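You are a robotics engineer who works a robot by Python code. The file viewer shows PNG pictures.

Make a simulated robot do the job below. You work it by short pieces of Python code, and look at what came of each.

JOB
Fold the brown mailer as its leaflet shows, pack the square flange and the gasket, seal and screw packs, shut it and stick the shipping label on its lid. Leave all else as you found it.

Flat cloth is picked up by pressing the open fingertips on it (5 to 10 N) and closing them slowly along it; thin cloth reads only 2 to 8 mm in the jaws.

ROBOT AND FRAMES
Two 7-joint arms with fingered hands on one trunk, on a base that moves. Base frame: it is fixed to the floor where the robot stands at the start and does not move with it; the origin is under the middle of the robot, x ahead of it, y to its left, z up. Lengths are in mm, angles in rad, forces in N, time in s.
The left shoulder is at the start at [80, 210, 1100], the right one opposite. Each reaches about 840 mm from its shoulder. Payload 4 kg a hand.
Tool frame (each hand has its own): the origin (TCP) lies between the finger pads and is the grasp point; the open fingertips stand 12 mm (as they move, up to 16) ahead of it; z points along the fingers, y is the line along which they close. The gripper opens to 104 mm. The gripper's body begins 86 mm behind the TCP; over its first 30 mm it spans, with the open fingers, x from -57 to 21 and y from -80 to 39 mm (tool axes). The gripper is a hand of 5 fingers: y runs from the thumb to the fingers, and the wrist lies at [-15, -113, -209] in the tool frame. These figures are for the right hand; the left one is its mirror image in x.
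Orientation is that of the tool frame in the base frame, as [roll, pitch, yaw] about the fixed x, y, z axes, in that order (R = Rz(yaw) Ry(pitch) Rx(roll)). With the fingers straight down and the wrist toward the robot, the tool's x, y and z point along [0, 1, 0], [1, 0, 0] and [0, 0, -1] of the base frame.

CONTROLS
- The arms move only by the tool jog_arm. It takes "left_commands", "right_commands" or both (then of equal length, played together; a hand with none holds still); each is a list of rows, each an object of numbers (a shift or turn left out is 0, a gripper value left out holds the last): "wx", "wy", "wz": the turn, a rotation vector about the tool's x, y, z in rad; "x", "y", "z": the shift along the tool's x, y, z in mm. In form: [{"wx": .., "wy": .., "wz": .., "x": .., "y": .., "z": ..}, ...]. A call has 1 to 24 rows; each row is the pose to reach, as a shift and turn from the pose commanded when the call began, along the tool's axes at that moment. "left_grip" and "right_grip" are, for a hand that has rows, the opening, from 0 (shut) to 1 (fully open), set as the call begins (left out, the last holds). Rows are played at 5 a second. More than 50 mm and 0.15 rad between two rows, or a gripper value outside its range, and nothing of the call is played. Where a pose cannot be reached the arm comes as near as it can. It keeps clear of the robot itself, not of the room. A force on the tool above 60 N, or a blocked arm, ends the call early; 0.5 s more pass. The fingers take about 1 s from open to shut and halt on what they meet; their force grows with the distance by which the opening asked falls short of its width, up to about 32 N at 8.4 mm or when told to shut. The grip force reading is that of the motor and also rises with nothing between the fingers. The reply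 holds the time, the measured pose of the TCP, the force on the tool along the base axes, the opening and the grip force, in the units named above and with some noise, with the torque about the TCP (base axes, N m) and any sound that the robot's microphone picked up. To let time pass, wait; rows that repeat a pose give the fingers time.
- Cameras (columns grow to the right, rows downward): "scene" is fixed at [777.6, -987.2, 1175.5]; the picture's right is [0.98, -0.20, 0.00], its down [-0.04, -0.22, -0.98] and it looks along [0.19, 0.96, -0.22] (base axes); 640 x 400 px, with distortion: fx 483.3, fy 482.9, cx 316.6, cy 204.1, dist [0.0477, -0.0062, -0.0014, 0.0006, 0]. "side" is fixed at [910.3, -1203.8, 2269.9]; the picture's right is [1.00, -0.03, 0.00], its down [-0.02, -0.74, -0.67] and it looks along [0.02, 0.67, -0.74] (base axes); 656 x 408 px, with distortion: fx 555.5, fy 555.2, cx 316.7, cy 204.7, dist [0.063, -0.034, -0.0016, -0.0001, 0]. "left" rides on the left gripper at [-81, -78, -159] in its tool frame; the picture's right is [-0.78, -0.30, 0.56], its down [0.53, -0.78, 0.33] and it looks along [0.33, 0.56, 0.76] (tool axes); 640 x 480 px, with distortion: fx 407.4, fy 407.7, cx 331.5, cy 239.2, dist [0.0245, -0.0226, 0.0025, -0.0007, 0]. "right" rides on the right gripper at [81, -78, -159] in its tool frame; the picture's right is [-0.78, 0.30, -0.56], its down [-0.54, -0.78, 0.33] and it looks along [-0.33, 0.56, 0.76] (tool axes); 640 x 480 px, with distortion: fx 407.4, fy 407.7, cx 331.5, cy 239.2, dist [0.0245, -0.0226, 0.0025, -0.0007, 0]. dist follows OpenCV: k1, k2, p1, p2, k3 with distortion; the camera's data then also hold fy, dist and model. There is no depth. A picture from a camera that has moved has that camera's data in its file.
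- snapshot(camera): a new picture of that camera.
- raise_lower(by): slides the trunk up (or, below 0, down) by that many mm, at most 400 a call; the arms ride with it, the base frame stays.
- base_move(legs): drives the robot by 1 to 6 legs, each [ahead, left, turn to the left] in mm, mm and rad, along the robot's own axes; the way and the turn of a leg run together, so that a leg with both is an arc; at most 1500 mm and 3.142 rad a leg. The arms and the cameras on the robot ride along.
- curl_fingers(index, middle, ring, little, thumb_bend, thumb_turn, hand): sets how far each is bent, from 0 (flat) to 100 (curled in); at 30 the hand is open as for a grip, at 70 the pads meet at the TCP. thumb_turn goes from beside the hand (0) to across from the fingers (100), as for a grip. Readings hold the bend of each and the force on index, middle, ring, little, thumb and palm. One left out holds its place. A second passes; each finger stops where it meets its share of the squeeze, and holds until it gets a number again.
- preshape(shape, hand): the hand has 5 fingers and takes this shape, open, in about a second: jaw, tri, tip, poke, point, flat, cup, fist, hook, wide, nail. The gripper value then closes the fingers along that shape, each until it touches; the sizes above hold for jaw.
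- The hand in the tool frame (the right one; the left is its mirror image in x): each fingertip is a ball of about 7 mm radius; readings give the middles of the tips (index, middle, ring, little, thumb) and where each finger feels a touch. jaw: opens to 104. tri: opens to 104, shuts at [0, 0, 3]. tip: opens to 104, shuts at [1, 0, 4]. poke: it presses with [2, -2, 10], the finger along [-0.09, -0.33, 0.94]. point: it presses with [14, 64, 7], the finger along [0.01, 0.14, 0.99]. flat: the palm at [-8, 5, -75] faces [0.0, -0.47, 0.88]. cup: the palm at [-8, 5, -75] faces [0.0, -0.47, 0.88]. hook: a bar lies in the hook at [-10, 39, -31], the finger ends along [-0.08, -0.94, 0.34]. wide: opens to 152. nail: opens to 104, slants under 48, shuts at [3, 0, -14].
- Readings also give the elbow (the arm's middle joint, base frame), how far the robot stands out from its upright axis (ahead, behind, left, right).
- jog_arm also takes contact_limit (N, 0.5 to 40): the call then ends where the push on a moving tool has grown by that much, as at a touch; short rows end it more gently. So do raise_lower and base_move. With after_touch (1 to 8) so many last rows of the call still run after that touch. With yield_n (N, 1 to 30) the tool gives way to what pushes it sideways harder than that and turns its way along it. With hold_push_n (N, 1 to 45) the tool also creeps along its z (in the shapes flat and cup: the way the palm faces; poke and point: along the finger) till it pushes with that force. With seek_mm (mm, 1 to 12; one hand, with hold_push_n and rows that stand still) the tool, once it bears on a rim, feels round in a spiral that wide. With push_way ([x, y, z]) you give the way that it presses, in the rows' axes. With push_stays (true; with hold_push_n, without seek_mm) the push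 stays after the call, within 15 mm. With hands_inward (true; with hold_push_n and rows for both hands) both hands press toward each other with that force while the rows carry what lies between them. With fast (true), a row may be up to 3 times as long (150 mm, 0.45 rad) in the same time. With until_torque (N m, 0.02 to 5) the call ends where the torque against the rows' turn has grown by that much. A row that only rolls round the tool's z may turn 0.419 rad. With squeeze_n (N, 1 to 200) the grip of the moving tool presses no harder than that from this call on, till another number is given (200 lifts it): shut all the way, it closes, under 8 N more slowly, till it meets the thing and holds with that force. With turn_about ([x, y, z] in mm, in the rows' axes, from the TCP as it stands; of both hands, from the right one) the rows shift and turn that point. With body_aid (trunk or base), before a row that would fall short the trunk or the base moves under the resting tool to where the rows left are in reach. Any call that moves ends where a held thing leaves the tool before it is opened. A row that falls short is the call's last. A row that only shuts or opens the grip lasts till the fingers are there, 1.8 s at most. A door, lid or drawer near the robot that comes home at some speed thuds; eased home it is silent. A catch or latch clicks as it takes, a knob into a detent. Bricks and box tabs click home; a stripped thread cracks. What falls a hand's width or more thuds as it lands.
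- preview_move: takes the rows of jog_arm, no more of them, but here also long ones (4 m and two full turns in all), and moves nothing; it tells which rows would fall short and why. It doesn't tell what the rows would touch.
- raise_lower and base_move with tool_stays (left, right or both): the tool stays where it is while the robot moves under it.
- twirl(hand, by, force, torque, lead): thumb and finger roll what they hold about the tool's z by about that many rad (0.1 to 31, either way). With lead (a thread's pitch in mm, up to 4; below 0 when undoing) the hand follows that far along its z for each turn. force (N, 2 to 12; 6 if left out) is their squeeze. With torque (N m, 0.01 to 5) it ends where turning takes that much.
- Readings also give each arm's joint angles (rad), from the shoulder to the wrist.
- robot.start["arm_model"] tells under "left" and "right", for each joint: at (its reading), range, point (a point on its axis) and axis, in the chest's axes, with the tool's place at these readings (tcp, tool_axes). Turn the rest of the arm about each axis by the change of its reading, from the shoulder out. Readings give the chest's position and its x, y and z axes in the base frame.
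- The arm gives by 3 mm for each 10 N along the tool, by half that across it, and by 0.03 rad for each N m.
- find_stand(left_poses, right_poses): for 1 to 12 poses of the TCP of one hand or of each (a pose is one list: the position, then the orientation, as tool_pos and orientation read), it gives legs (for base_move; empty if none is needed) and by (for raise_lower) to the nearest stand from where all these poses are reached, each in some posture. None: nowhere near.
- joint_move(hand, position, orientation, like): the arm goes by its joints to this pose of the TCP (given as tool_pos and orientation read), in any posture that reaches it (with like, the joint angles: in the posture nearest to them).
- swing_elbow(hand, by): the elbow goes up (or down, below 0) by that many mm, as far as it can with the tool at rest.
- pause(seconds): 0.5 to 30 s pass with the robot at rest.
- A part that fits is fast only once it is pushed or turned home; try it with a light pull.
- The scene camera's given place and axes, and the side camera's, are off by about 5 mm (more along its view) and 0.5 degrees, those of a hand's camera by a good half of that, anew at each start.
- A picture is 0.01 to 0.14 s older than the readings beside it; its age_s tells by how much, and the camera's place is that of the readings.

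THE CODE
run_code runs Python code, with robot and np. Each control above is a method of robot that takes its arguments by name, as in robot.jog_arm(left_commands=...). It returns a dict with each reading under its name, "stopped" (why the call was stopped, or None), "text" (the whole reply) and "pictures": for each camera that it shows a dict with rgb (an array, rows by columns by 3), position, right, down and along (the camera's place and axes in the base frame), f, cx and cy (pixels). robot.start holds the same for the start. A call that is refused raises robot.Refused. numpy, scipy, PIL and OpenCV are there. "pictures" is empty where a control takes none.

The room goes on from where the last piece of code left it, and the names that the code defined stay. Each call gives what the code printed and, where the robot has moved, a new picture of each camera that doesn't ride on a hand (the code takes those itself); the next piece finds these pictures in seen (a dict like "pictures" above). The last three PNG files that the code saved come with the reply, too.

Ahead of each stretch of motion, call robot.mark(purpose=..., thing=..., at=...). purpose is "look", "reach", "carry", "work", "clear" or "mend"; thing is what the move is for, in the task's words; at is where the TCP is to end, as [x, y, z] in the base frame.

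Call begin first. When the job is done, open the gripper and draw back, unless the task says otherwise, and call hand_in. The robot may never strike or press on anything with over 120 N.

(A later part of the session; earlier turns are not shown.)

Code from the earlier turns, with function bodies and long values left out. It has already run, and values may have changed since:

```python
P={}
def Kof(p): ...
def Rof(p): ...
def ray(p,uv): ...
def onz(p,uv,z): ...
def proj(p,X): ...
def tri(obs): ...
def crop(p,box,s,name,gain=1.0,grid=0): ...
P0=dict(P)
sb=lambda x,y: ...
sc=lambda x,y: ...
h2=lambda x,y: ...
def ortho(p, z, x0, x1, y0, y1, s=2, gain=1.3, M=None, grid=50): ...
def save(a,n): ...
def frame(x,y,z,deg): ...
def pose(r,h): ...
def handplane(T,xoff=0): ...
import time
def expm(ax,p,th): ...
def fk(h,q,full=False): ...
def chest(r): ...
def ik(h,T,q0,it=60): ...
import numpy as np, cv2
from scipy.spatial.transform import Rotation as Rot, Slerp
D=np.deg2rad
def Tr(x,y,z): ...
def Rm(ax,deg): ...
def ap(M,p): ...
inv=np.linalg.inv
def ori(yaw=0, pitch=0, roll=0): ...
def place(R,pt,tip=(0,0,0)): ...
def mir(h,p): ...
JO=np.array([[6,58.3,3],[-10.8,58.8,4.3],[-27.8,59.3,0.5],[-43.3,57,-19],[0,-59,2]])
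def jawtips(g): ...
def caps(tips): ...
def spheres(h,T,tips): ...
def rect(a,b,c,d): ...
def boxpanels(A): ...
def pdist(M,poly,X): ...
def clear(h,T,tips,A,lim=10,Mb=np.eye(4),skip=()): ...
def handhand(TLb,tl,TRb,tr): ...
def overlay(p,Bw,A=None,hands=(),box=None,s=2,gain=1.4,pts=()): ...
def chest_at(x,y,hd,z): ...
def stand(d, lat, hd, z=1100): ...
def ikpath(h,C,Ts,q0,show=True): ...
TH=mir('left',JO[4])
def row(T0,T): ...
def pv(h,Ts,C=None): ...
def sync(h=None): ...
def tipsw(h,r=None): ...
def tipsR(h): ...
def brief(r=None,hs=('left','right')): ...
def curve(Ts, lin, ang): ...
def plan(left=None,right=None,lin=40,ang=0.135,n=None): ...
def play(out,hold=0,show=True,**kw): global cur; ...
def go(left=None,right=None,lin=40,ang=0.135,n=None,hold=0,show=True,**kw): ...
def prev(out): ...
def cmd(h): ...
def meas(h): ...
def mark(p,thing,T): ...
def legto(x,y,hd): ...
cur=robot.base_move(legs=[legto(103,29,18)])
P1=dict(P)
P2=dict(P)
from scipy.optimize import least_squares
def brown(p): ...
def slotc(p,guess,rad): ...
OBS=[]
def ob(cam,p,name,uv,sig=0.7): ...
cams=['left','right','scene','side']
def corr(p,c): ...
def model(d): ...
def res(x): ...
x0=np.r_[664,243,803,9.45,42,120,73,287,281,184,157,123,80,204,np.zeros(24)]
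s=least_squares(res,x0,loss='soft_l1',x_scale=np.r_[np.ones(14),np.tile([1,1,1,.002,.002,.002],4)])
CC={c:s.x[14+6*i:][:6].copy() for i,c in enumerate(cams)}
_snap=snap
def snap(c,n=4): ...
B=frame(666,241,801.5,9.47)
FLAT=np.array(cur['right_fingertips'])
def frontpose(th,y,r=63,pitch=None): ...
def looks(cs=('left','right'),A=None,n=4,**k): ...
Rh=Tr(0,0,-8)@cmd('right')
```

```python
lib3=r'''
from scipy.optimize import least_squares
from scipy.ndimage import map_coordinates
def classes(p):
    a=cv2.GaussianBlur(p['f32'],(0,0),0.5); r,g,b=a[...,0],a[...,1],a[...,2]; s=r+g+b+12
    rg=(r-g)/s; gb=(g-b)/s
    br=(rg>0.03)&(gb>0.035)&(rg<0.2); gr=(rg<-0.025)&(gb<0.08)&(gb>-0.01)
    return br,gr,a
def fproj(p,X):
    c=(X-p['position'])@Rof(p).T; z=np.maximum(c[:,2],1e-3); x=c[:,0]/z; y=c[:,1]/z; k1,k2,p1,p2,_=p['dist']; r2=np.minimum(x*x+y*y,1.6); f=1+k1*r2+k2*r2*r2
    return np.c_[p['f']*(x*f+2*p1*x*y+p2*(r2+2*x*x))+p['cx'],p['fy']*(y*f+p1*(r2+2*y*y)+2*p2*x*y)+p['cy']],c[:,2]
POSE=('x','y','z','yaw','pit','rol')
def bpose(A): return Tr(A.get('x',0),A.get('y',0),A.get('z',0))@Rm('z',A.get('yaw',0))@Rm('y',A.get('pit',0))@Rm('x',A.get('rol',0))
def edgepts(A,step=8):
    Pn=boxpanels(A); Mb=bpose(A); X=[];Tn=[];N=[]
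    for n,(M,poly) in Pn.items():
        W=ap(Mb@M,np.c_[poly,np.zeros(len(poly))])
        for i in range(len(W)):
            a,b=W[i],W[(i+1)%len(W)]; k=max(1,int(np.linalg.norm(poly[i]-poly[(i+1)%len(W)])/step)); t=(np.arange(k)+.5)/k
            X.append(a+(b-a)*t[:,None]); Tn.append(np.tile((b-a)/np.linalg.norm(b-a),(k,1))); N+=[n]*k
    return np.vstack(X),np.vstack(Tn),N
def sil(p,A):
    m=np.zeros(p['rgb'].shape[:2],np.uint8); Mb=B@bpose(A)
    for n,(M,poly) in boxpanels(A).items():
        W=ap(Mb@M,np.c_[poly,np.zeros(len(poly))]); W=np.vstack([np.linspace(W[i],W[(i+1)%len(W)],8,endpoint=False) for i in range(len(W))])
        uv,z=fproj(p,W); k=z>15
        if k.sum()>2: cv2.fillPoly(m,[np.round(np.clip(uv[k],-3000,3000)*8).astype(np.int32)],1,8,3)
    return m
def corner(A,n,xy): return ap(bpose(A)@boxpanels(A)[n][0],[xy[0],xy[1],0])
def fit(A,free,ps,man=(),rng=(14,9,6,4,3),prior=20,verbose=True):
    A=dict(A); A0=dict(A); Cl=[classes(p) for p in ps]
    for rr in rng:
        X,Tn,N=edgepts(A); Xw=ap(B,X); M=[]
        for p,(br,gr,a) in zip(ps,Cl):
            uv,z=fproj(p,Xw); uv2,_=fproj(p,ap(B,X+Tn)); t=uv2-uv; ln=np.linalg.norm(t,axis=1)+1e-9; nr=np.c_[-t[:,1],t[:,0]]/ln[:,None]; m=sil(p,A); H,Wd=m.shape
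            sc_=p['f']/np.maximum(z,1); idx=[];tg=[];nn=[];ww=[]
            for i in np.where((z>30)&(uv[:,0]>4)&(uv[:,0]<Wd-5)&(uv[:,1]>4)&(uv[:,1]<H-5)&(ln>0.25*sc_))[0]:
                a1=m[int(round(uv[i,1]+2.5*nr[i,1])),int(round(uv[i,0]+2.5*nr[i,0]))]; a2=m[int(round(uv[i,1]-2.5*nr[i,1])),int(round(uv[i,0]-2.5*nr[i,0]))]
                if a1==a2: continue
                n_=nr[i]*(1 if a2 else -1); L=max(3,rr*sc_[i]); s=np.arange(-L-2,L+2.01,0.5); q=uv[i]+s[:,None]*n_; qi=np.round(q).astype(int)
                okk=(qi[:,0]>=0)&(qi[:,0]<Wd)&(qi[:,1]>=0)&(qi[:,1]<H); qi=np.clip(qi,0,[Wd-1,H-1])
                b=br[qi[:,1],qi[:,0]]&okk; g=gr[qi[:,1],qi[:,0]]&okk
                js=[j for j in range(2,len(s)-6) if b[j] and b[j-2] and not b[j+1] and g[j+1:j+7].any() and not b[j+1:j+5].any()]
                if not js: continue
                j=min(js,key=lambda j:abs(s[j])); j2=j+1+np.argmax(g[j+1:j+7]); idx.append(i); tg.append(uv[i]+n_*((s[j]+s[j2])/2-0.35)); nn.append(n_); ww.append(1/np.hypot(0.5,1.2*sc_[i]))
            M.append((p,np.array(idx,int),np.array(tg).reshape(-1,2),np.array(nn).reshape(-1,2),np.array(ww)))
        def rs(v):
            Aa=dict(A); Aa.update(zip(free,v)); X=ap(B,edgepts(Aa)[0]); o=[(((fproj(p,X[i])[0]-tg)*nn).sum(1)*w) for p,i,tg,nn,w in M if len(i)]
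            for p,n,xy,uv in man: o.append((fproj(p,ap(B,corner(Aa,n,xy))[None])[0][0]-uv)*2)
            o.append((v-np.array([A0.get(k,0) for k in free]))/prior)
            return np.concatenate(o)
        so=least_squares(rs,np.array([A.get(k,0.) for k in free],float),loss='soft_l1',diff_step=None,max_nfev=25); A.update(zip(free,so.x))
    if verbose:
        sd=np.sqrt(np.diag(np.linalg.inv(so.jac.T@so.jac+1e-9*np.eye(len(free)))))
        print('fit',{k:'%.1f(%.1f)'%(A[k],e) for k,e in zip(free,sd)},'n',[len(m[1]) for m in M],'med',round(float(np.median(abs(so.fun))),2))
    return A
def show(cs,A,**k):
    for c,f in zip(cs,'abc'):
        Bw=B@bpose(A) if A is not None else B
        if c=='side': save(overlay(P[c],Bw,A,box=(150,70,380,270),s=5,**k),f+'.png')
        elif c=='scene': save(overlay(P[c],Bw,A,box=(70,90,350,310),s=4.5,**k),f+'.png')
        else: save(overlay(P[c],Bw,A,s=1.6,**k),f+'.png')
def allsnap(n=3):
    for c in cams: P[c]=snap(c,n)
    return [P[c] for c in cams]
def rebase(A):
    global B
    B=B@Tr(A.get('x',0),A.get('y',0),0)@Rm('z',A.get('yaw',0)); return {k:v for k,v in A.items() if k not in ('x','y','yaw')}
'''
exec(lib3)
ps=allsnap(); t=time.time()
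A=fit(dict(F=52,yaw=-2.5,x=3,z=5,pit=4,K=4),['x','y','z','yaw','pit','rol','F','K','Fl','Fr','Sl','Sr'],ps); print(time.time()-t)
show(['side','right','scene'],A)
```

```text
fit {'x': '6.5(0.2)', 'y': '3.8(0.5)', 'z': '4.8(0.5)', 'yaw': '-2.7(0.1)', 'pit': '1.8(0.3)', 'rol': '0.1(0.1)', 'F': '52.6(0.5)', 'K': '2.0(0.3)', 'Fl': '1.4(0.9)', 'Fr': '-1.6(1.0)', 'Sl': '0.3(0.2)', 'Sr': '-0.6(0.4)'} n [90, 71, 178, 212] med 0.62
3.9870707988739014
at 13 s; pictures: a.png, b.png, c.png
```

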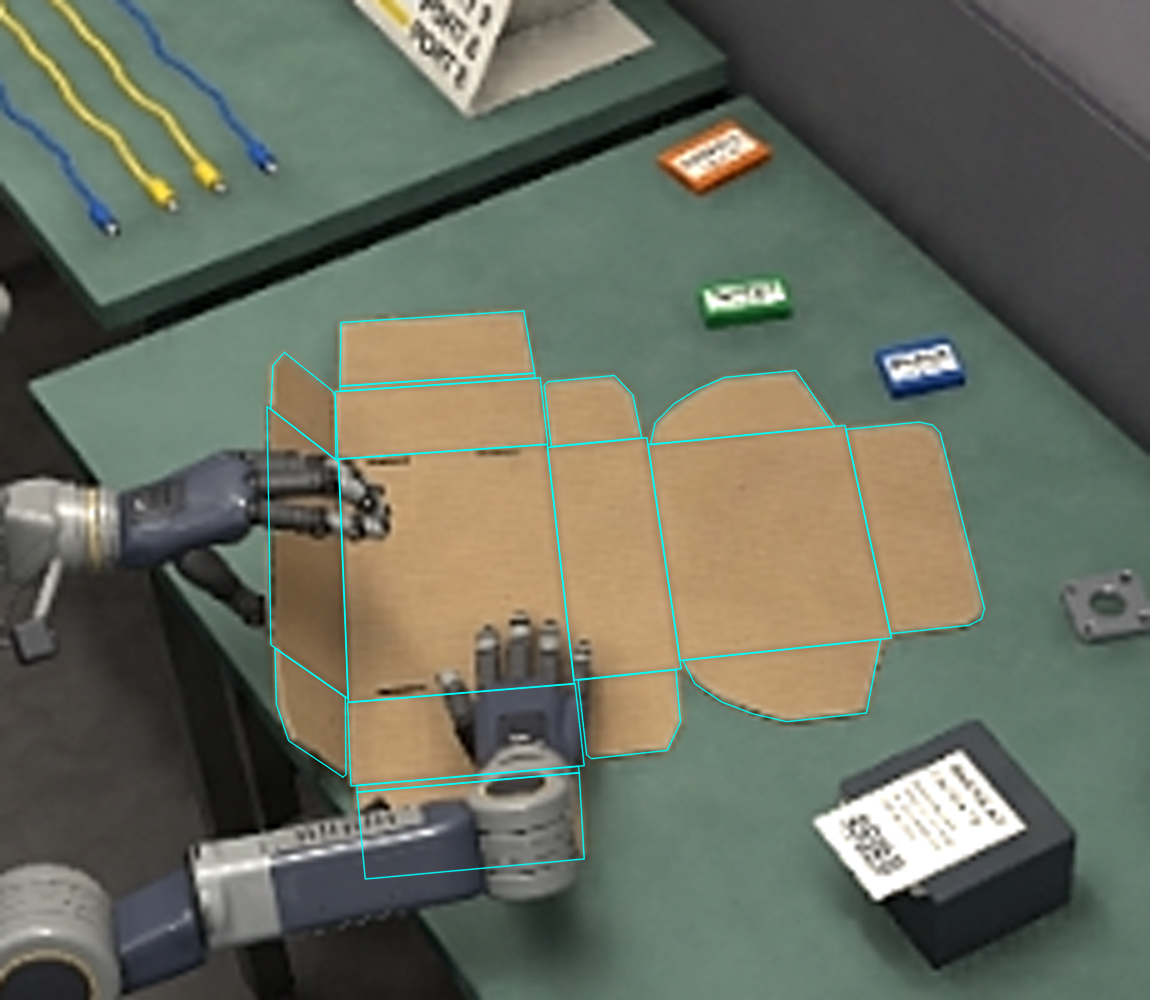

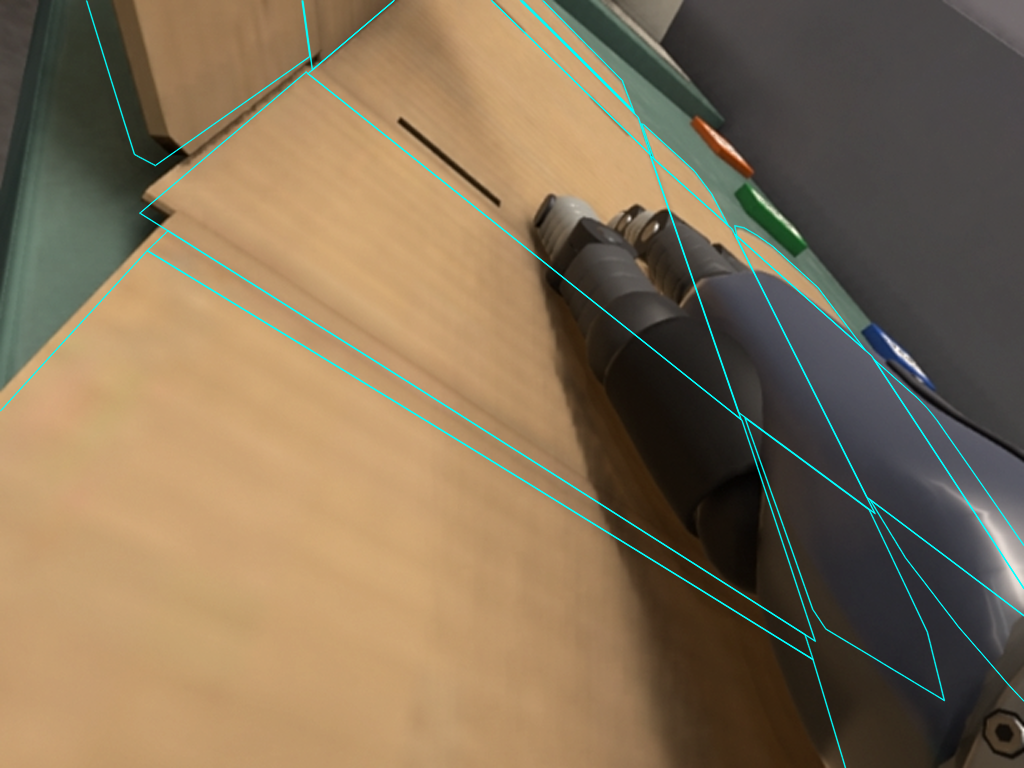

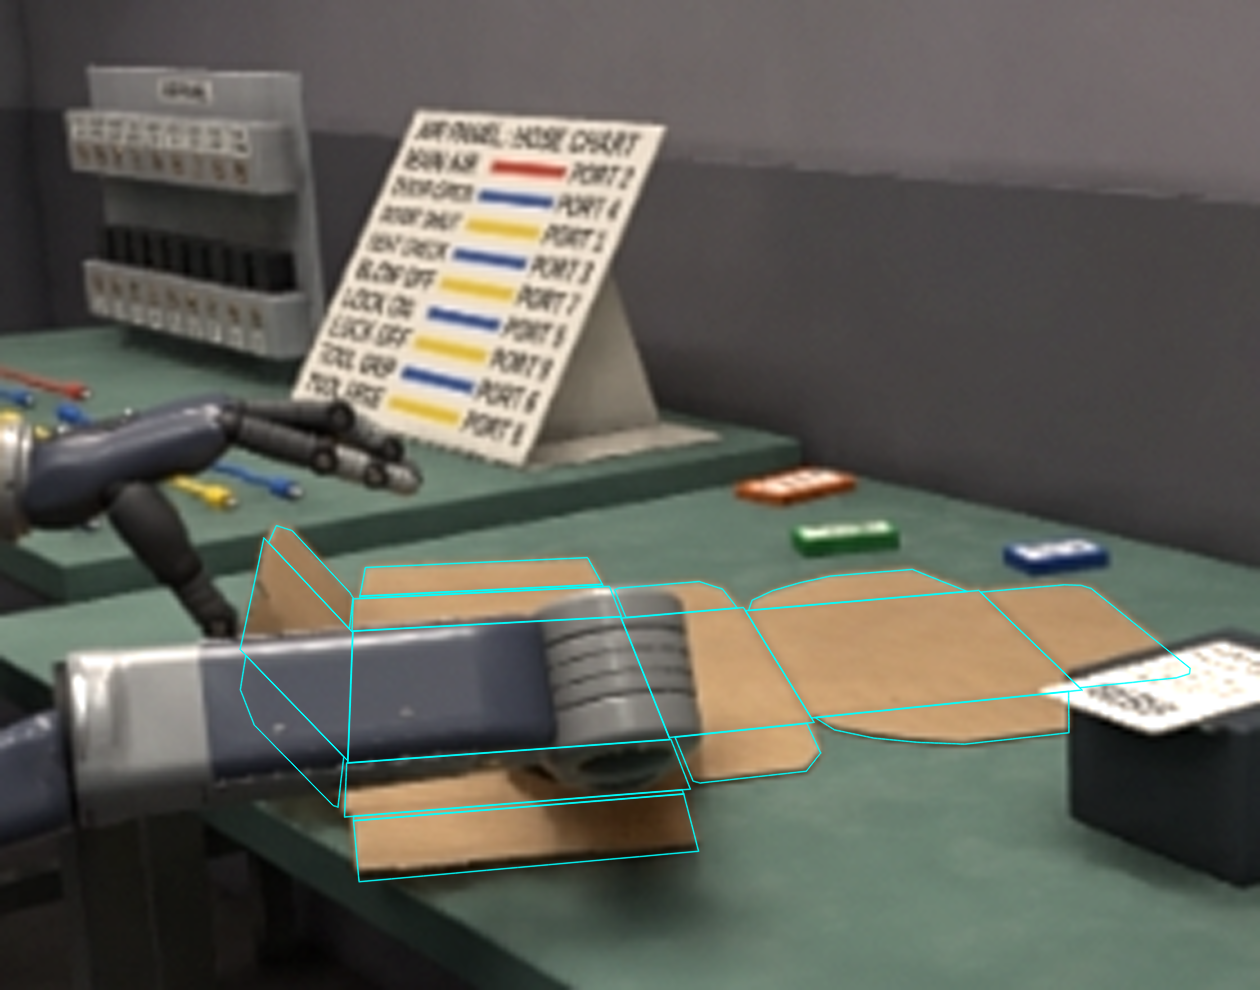

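```python
A=rebase(A)
def frontpose(th,y,r=63,pitch=None):
    if pitch is None: pitch=np.interp(th,[0,40,120],[65,60,15])
    t=D(th); c=np.array([-79.5-r*np.cos(t)-7*np.sin(t),y,-1+r*np.sin(t)-7*np.cos(t)])
    return place(ori(0,pitch),c,TH)
y0=ap(cmd('left'),TH)[1]; print(ap(cmd('left'),TH))
W=[frontpose(75,y0,65),frontpose(90,y0,63),frontpose(102,y0,62),frontpose(115,y0,61)]
for T,th in zip(W,(72,87,100,112)): print(handhand(T,JO,meas('right'),tipsR('right')),clear('left',T,JO,{'F':th},8),clear('right',meas('right'),tipsR('right'),{'F':th},20,skip=('base','Sr','Ir','Tr','K','Kr')))
go(left=W,lin=14,hold=2)
ps=allsnap(); A=fit(dict(F=108),['x','y','z','yaw','pit','F','Fl','Fr'],ps); show(['side','right','left'],A)
```

```text
[-121.2  -94.5   53.9]
(93.7, 'thumb3', 'thumb3') [('F', 'thumb3', -5.2)] [('table', 'middle3', 3.2)]
(79.4, 'index3', 'middle1') [('F', 'thumb3', -5.1)] [('table', 'middle3', 3.2)]
(62.7, 'index3', 'middle1') [('F', 'thumb3', -4.0)] [('table', 'middle3', 3.2)]
(45.4, 'index3', 'middle1') [('F', 'thumb3', -5.0)] [('table', 'middle3', 3.2)]
t 14.8 stopped: None []
  left tcp [ -7.5 -92.8  81.1] ypr [-0.2 17.6  0.1] cmd-meas [ 3.  -1.6 -3.9] F [-4.   0.4 -0.6] w 96.0 ff [0.0, 0.0, 0.1, 0.1, 3.7, 0.0]
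    tips [[48.7, -98.6, 96.1], [49.8, -82.2, 94.1], [49.3, -66.0, 99.1], [41.0, -49.7, 116.3], [-62.1, -92.5, 63.2]] elbow [-308.  179.  165.] q [0.15, 1.13, -1.27, 1.52, 0.28, -1.31, 1.05]
  right tcp [  31.2 -158.   -51.4] ypr [87.2 22.1 -0.2] cmd-meas [-1.9 -2.6 -8.8] F [ 2.3  3.8 12.9] w 96.0 ff [5.8, 6.7, 0.8, 0.0, 0.1, 0.0]
    tips [[22.8, -78.1, 6.2], [46.7, -67.2, 6.4], [67.9, -78.4, 7.8], [88.7, -105.5, 10.6], [-8.1, -121.5, 12.4]] elbow [-265. -390.   87.] q [0.38, 0.86, -0.48, 0.74, 1.39, -1.4, -1.51]
  note: ["left joints allow a turn about the tool's z of: [2.618, -2.094]"]
fit {'x': '-0.2(0.2)', 'y': '-1.7(0.4)', 'z': '2.6(0.2)', 'yaw': '0.2(0.1)', 'pit': '-0.1(0.1)', 'F': '96.4(0.4)', 'Fl': '2.0(0.5)', 'Fr': '-1.0(0.5)'} n [62, 74, 186, 282] med 0.58
at 22 s; pictures: scene, side, a.png, b.png, c.png
```

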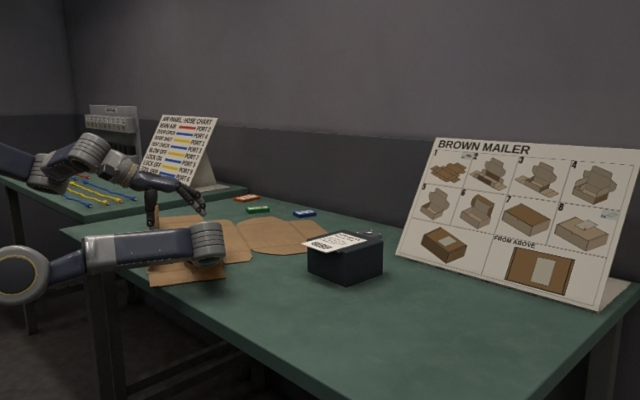

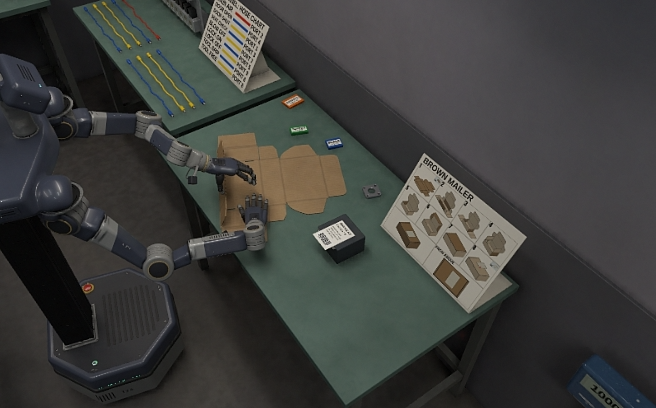

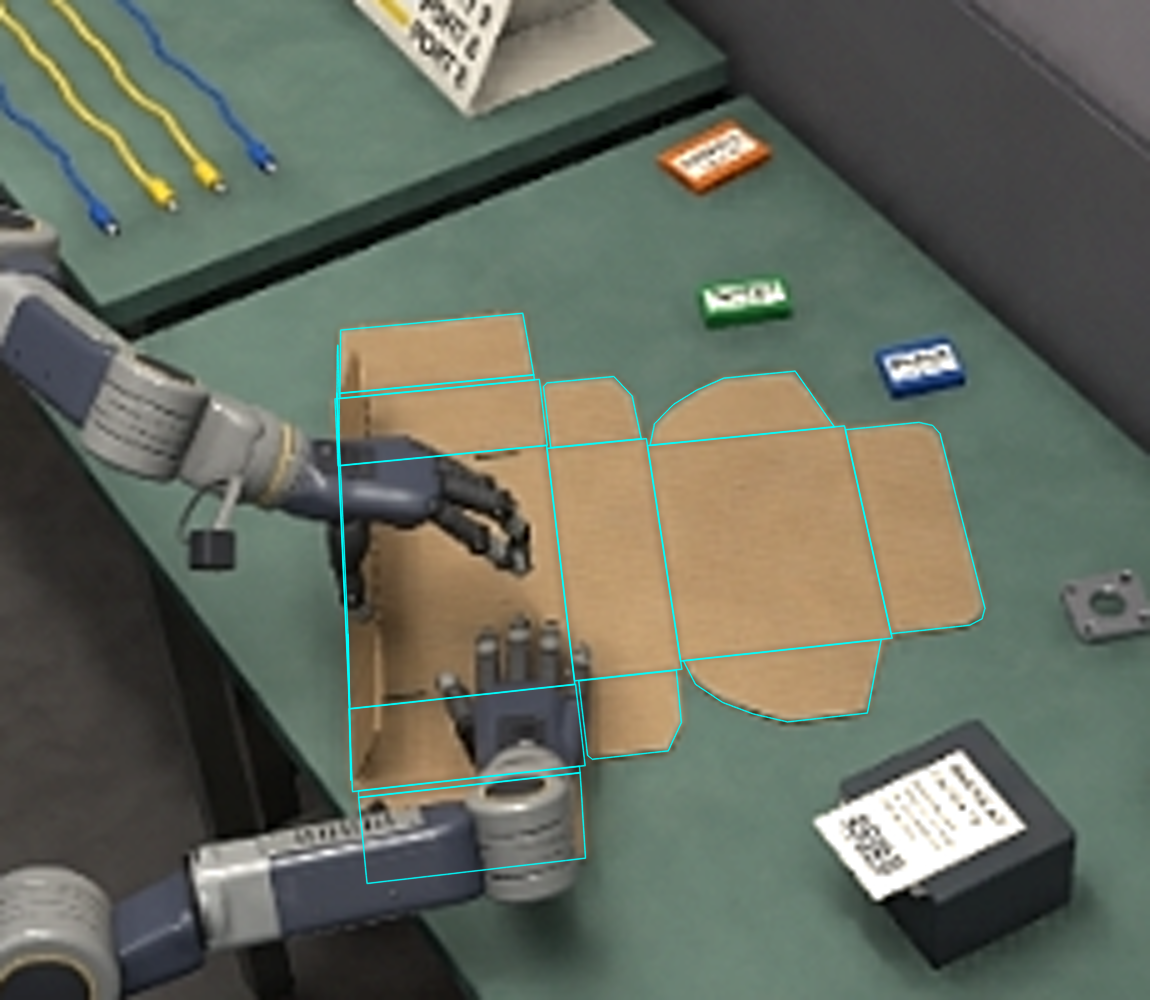

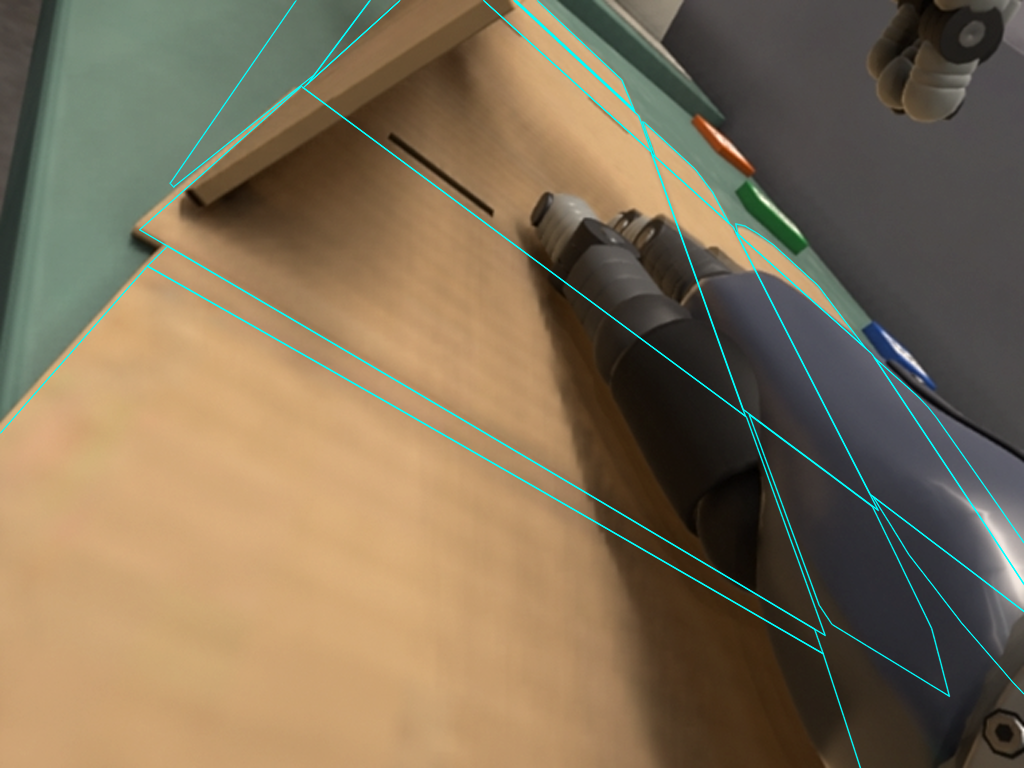

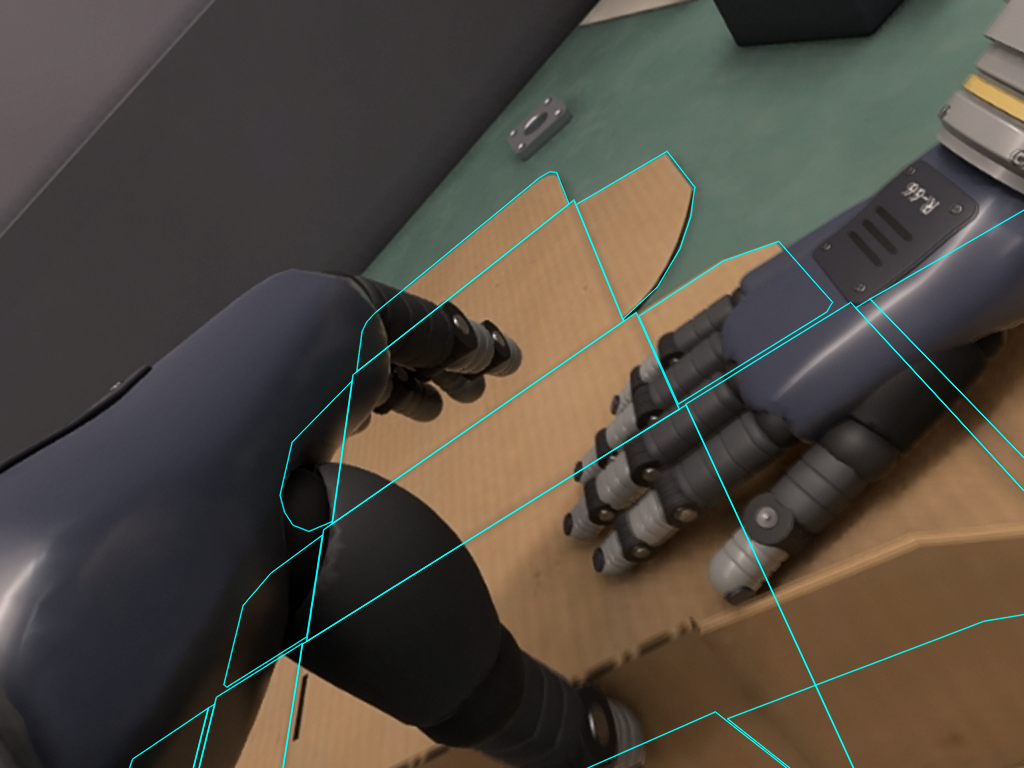

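```python
s16=lambda x,y:np.array([x/1.6-.5,y/1.6-.5])
A=dict(F=112,z=1)
A=fit(A,['F','Fr'],[],man=[(P['left'],'F',(77,122.5),s16(695,624)),(P['left'],'Fr',(71,50),s16(915,537))],rng=(1,))
a=A['F']
go(left=[frontpose(100,y0,63),frontpose(85,y0,64)],lin=12,hold=1)
ps=allsnap(); show(['side','right','left'],dict(F=90,z=1))
```

```text
fit {'F': '113.9(0.2)', 'Fr': '2.0(0.7)'} n [] med 0.6
t 25.9 stopped: None []
  left tcp [-44.  -92.8 100.3] ypr [-0.2 34.7  0.1] cmd-meas [-0.7 -1.7 -2.9] F [-0.5  0.5  0. ] w 101.8 ff [0.0, 0.0, 0.0, 0.1, 0.1, 0.0]
    tips [[5.3, -98.5, 131.1], [7.0, -82.1, 129.5], [5.0, -65.9, 134.2], [-8.0, -49.6, 148.2], [-92.0, -92.9, 64.3]] elbow [-340.  199.  137.] q [0.27, 1.0, -1.45, 1.79, -0.15, -1.32, 1.25]
  right tcp [  31.8 -160.   -51.9] ypr [87.3 22.2 -0.3] cmd-meas [-2.5 -0.6 -8.3] F [ 1.7  2.9 13. ] w 0.0 ff [3.4, 7.8, 1.7, 0.0, 0.0, 0.0]
    tips [[23.7, -80.0, 6.6], [46.6, -69.1, 6.6], [68.3, -80.4, 7.4], [89.1, -107.4, 10.2], [-7.7, -123.6, 11.9]] elbow [-265. -390.   87.] q [0.38, 0.86, -0.48, 0.74, 1.39, -1.4, -1.51]
  note: ["left joints allow a turn about the tool's z of: [1.222, -2.967]"]
at 26 s; pictures: scene, side, a.png, b.png, c.png
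```

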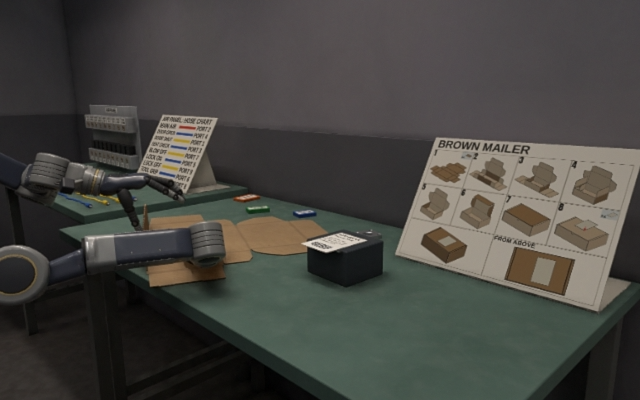

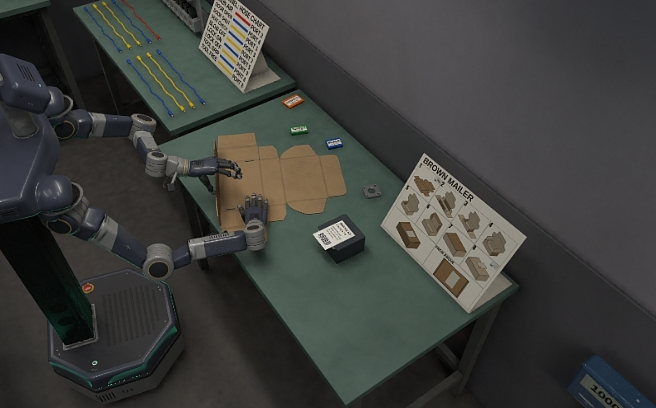

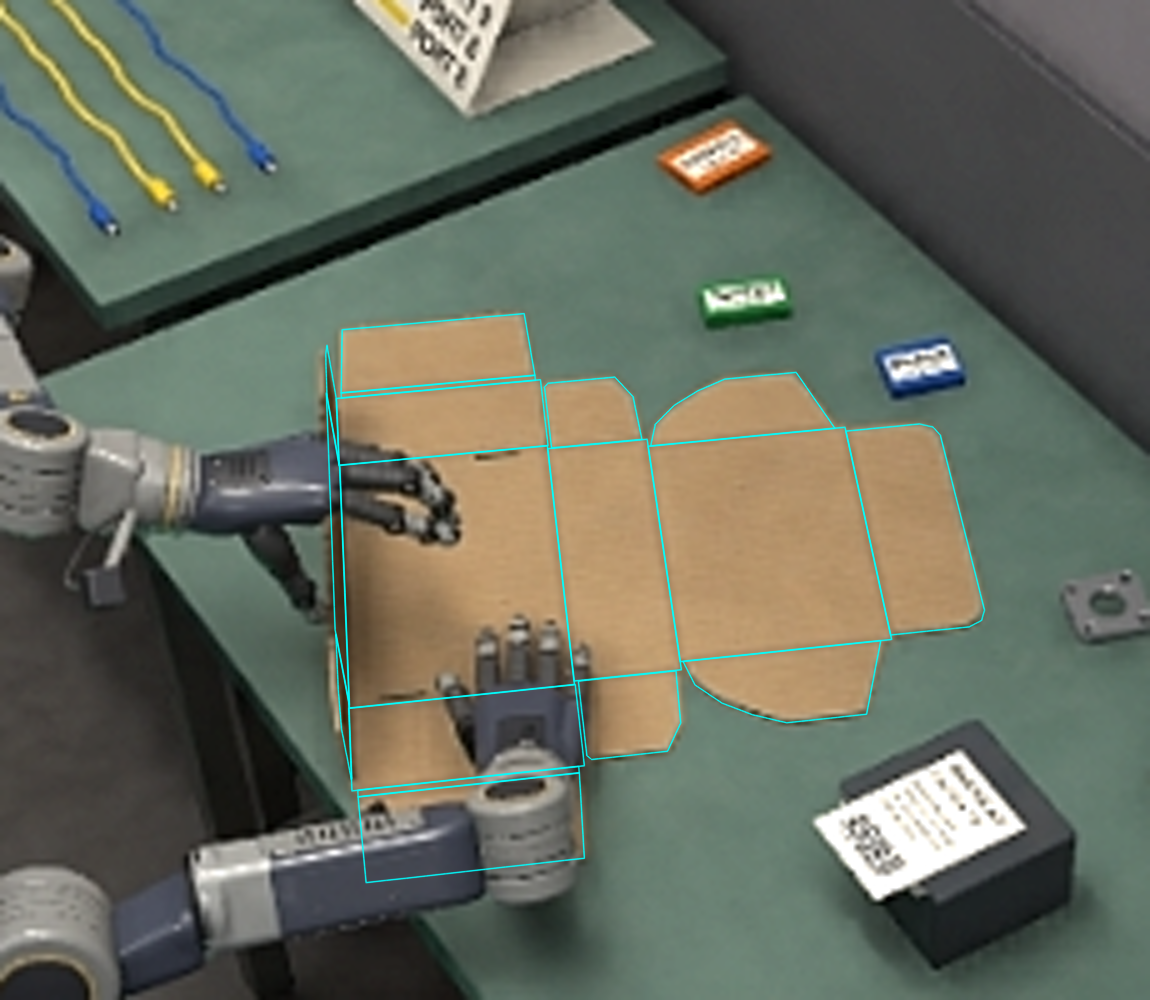

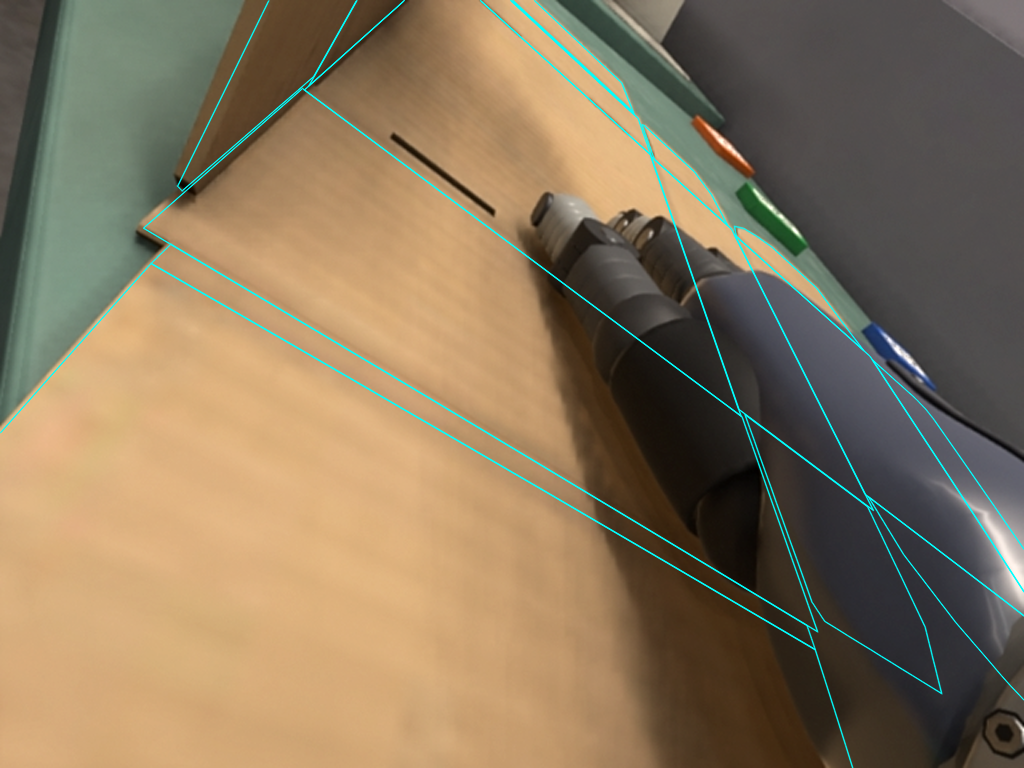

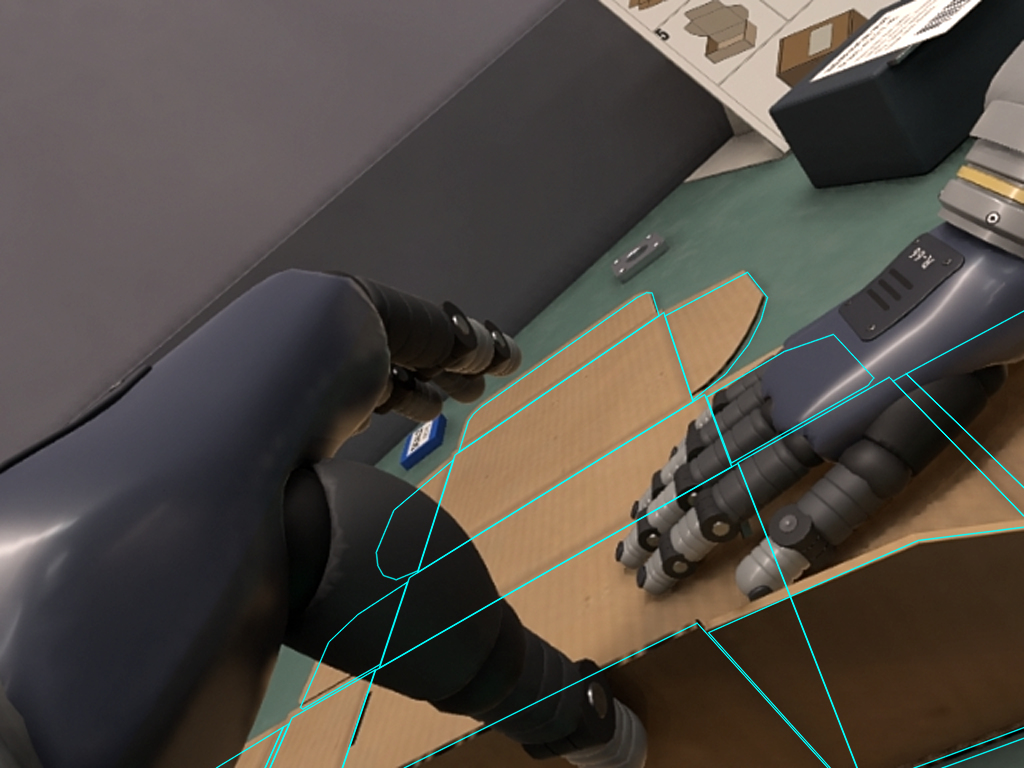

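```python
A=dict(F=90)
def about(p,ax,deg):
    ax=np.array(ax,float); M=np.eye(4); M[:3,:3]=Rot.from_rotvec(ax/np.linalg.norm(ax)*D(deg)).as_matrix(); M[:3,3]=np.array(p)-M[:3,:3]@np.array(p); return M
def backstate(th):
    k=min(1,th/25); return dict(F=90,K=th,lid=12*k,Wr=20*k)
def backpose(th,yaw=None,pitch=None,rl=58,yy=-138):
    S=backstate(th); M=boxpanels(S)['lid'][0]
    c=ap(M,[rl,yy,-3])
    if yaw is None: yaw=np.interp(th,[0,60,114],[78,88,100])
    if pitch is None: pitch=np.interp(th,[0,114],[20,15])
    return place(ori(yaw,pitch),c,FLAT[0])
Lhold=place(ori(0,-3),(-62,-45,11)); Lpinch=place(ori(0,0),(-79.5,-55,52))
Runder=place(ori(78,20),(215,-138,7),FLAT[0])
print(clear('left',Lhold,JO,A,15))
for th in (20,40,60,80,100,114):
    T=backpose(th); print(th,ap(T,FLAT[0]),clear('right',T,FLAT,backstate(th),12),handhand(Lhold,JO,T,FLAT),clear('left',Lhold,JO,backstate(th),25,skip=('base','F','Fl','Fr')))
for C in (stand(490,30,24,1100),stand(500,50,22,1100),stand(520,30,26,1100)):
    print(C[:3,3])
    LP=[B@Lpinch,B@Tr(0,0,60)@Lpinch,B@Lhold]; RP=[B@Tr(0,-60,60)@Runder,B@Tr(-10,-60,0)@Runder,B@Runder,B@backpose(60),B@backpose(114)]
    print(pv('left',LP,C)['text'][:150]); print(pv('right',RP,C)['text'][:150])
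    ikpath('left',C,LP,cur['left_joint angles']); ikpath('right',C,RP,cur['right_joint angles'])
print(ap(inv(B),[[938,-30,800],[1015,-127,800],[1100,-75,800],[1000,30,800]]))
```

```text
[('base', 'middle3', -3.6), ('F', 'thumb1', 0.9), ('table', 'middle3', -1.6)]
20 [ 203.8 -138.    51.4] [('lid', 'middle3', 11.5), ('Wr', 'index1', -9.7)] (203.5, 'middle1', 'thumb3') [('table', 'middle3', -1.6)]
40 [ 176.6 -138.    92.4] [('Wr', 'index1', -0.2)] (190.6, 'middle1', 'index3') [('table', 'middle3', -1.6)]
60 [ 138.8 -138.   119.9] [('Wr', 'thumb3', -0.8)] (167.7, 'middle1', 'index3') [('table', 'middle3', -1.6)]
80 [  93.8 -138.   132.9] [('Wr', 'thumb3', -4.8)] (133.8, 'palm', 'index3') [('table', 'middle3', -1.6)]
100 [  47.2 -138.   129.7] [('Wr', 'index3', 2.7)] (98.2, 'palm', 'index3') [('table', 'middle3', -1.6)]
114 [  16.5 -138.   118. ] [('Wr', 'index3', 2.7)] (77.0, 'palm', 'index3') [('table', 'middle3', -1.6)]
[ 236.4   19.1 1100. ]
every row is in reach
left fingertips at the last pose, as now bent (base frame): [[554.0, 154.0, 805.0], [555.0, 171.0, 804.0], [556.0, 188.0, 808.0]
every row is in reach
right fingertips at the last pose, as now bent (base frame): [[575.0, 73.0, 914.0], [596.0, 88.0, 912.0], [619.0, 84.0, 914.0], 
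l [0.37, 0.96, -1.35, 2.07, 0.48, -1.73, 1.03] err 0 0.00 elbow box [-270.  216.  123.] wrist [-193.  -40.  261.]
l [0.27, 1.09, -1.15, 2.07, 0.64, -1.88, 1.03] err 0 0.00 elbow box [-236.  206.  154.] wrist [-193.  -40.  321.]
l [0.42, 0.88, -1.39, 1.95, 0.45, -1.61, 0.93] err 0 0.00 elbow box [-289.  216.  105.] wrist [-164.  -30.  226.]
r [0.67, 0.96, -0.43, 0.79, 1.33, -1.52, -1.38] err 0 0.00 elbow box [-106. -445.  113.] wrist [ 188. -458.  172.]
r [0.67, 0.88, -0.44, 0.73, 1.33, -1.46, -1.51] err 0 0.00 elbow box [-121. -440.   94.] wrist [ 178. -458.  112.]
r [0.55, 0.89, -0.45, 0.72, 1.32, -1.36, -1.44] err 0 0.00 elbow box [-111. -416.   96.] wrist [ 188. -398.  112.]
r [0.63, 0.93, -0.48, 1.12, 1.35, -1.67, -1.16] err 0 0.00 elbow box [-109. -436.  105.] wrist [ 158. -393.  236.]
r [0.71, 0.76, -0.53, 1.48, 1.39, -1.88, -1.09] err 0 0.00 elbow box [-149. -439.   70.] wrist [  87. -379.  245.]
[ 227.    12.1 1100. ]
every row is in reach
left fingertips at the last pose, as now bent (base frame): [[559.0, 176.0, 805.0], [559.0, 193.0, 804.0], [560.0, 210.0, 808.0]
every row is in reach
right fingertips at the last pose, as now bent (base frame): [[583.0, 96.0, 913.0], [603.0, 112.0, 911.0], [627.0, 109.0, 913.0]
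l [0.43, 0.96, -1.35, 2.07, 0.49, -1.71, 1.01] err 0 0.00 elbow box [-276.  214.  123.] wrist [-193.  -40.  261.]
l [0.33, 1.09, -1.15, 2.07, 0.65, -1.87, 1.01] err 0 0.00 elbow box [-242.  205.  155.] wrist [-193.  -40.  321.]
l [0.48, 0.88, -1.39, 1.95, 0.46, -1.6, 0.92] err 0 0.00 elbow box [-294.  213.  106.] wrist [-164.  -30.  226.]
r [0.59, 1.02, -0.44, 0.68, 1.35, -1.49, -1.41] err 0 0.00 elbow box [-109. -449.  127.] wrist [ 188. -458.  172.]
r [0.59, 0.94, -0.44, 0.62, 1.35, -1.43, -1.54] err 0 0.00 elbow box [-122. -443.  108.] wrist [ 178. -458.  112.]
r [0.47, 0.96, -0.44, 0.6, 1.35, -1.33, -1.48] err 0 0.00 elbow box [-112. -417.  111.] wrist [ 188. -398.  112.]
r [0.56, 0.98, -0.48, 1.03, 1.35, -1.64, -1.19] err 0 0.00 elbow box [-114. -440.  117.] wrist [ 158. -393.  236.]
r [0.64, 0.8, -0.53, 1.41, 1.39, -1.84, -1.11] err 0 0.00 elbow box [-154. -446.   78.] wrist [  87. -379.  245.]
[ 217.6   -9.1 1100. ]
every row is in reach
left fingertips at the last pose, as now bent (base frame): [[581.0, 164.0, 805.0], [582.0, 181.0, 804.0], [584.0, 198.0, 808.0]
every row is in reach
right fingertips at the last pose, as now bent (base frame): [[599.0, 82.0, 914.0], [620.0, 97.0, 912.0], [643.0, 92.0, 914.0], 
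l [0.41, 1.01, -1.34, 1.99, 0.55, -1.62, 0.95] err 0 0.00 elbow box [-306.  209.  136.] wrist [-193.  -40.  261.]
l [0.33, 1.14, -1.17, 1.99, 0.7, -1.76, 0.95] err 0 0.00 elbow box [-276.  205.  168.] wrist [-193.  -40.  321.]
l [0.44, 0.94, -1.38, 1.86, 0.53, -1.52, 0.87] err 0 0.00 elbow box [-318.  206.  120.] wrist [-164.  -30.  226.]
r [0.64, 1.01, -0.43, 0.7, 1.34, -1.48, -1.39] err 0 0.00 elbow box [-108. -454.  124.] wrist [ 188. -458.  172.]
r [0.64, 0.93, -0.43, 0.64, 1.33, -1.41, -1.52] err 0 0.00 elbow box [-122. -449.  106.] wrist [ 178. -458.  112.]
r [0.52, 0.95, -0.43, 0.61, 1.34, -1.31, -1.47] err 0 0.00 elbow box [-111. -423.  110.] wrist [ 188. -398.  112.]
r [0.61, 0.97, -0.47, 1.04, 1.34, -1.63, -1.17] err 0 0.00 elbow box [-112. -445.  115.] wrist [ 158. -393.  236.]
r [0.68, 0.8, -0.52, 1.41, 1.37, -1.83, -1.09] err 0 0.00 elbow box [-152. -451.   77.] wrist [  87. -379.  245.]
[[ 231.6 -305.4   -1.5]
 [ 296.5 -410.8   -1.5]
 [ 387.1 -369.3   -1.5]
 [ 300.3 -253.2   -1.5]]
at 26 s; pictures: scene, side
```

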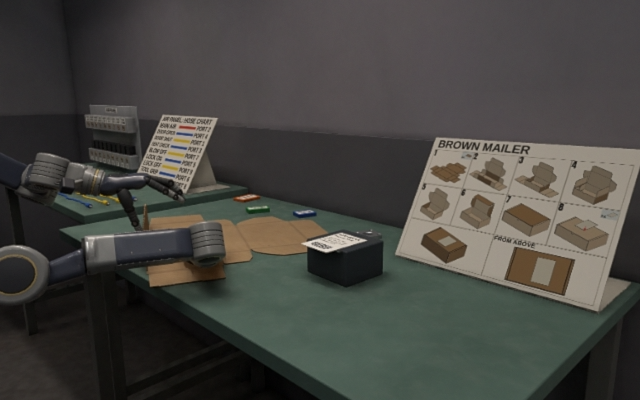

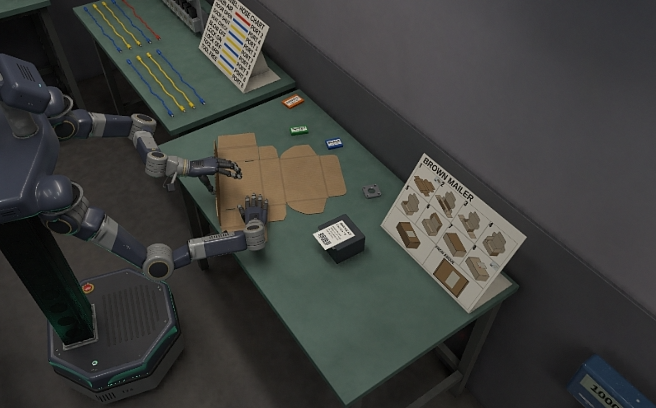

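```python
Q0={c:corr(P0[c],CC[c]) for c in cams}
LAB=[]
for a,b,c in [((977,924),(1056,317),(575,46)),((1152,839),(1262,262),None),((1232,933),(1388,301),None),((1053,1019),(1182,364),(677,86))]:
    o=[(Q0['side'],sb(*a)),(Q0['scene'],sc(*b))]+([(Q0['right'],h2(*c))] if c else [])
    X,e=tri(o); LAB.append(X); print('label',X,e,ap(inv(B),X))
LAB=np.array(LAB); print(np.linalg.norm(LAB-np.roll(LAB,1,0),axis=1))
DSP=[]
for a,b in [((1010,882),(1087,297)),((1172,803),(1268,249)),((1290,942),(1466,303)),((1125,1025),(1276,358)),((1125,1102),(1280,536)),((1287,1018),(1465,467))]:
    X,e=tri([(Q0['side'],sb(*a)),(Q0['scene'],sc(*b))]); DSP.append(X); print('stand',X,e,ap(inv(B),X))
DSP=np.array(DSP)
```

```text
label [931.8 -60.8 876.1] [1.1, 1.7, 2.4] [ 221.8 -335.2   74.6]
label [1031.4   -5.   879.5] [0.8, 0.8] [ 327.2 -291.7   78. ]
label [1069.2  -72.1  879.4] [0.7, 0.7] [ 356.9 -362.8   77.9]
label [ 970.6 -125.4  875.7] [1.0, 1.0, 0.9] [ 252.6 -404.    74.2]
[ 75.4 114.2  77.  112.2]
stand [950.8 -30.7 876. ] [0.7, 0.7] [ 244.2 -307.6   74.5]
stand [1043.1   24.8  876.1] [0.5, 0.5] [ 342.4 -263.4   74.6]
stand [1100.3  -78.5  878.6] [0.4, 0.4] [ 387.  -372.9   77.1]
stand [1007.4 -131.7  878.2] [1.9, 1.9] [ 288.4 -414.6   76.7]
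stand [1010.5 -126.9  803.2] [1.3, 1.3] [ 292.1 -410.2    1.7]
stand [1104.   -72.7  804.5] [0.5, 0.5] [ 391.4 -367.5    3. ]
at 26 s; pictures: none, as the robot has not moved
```

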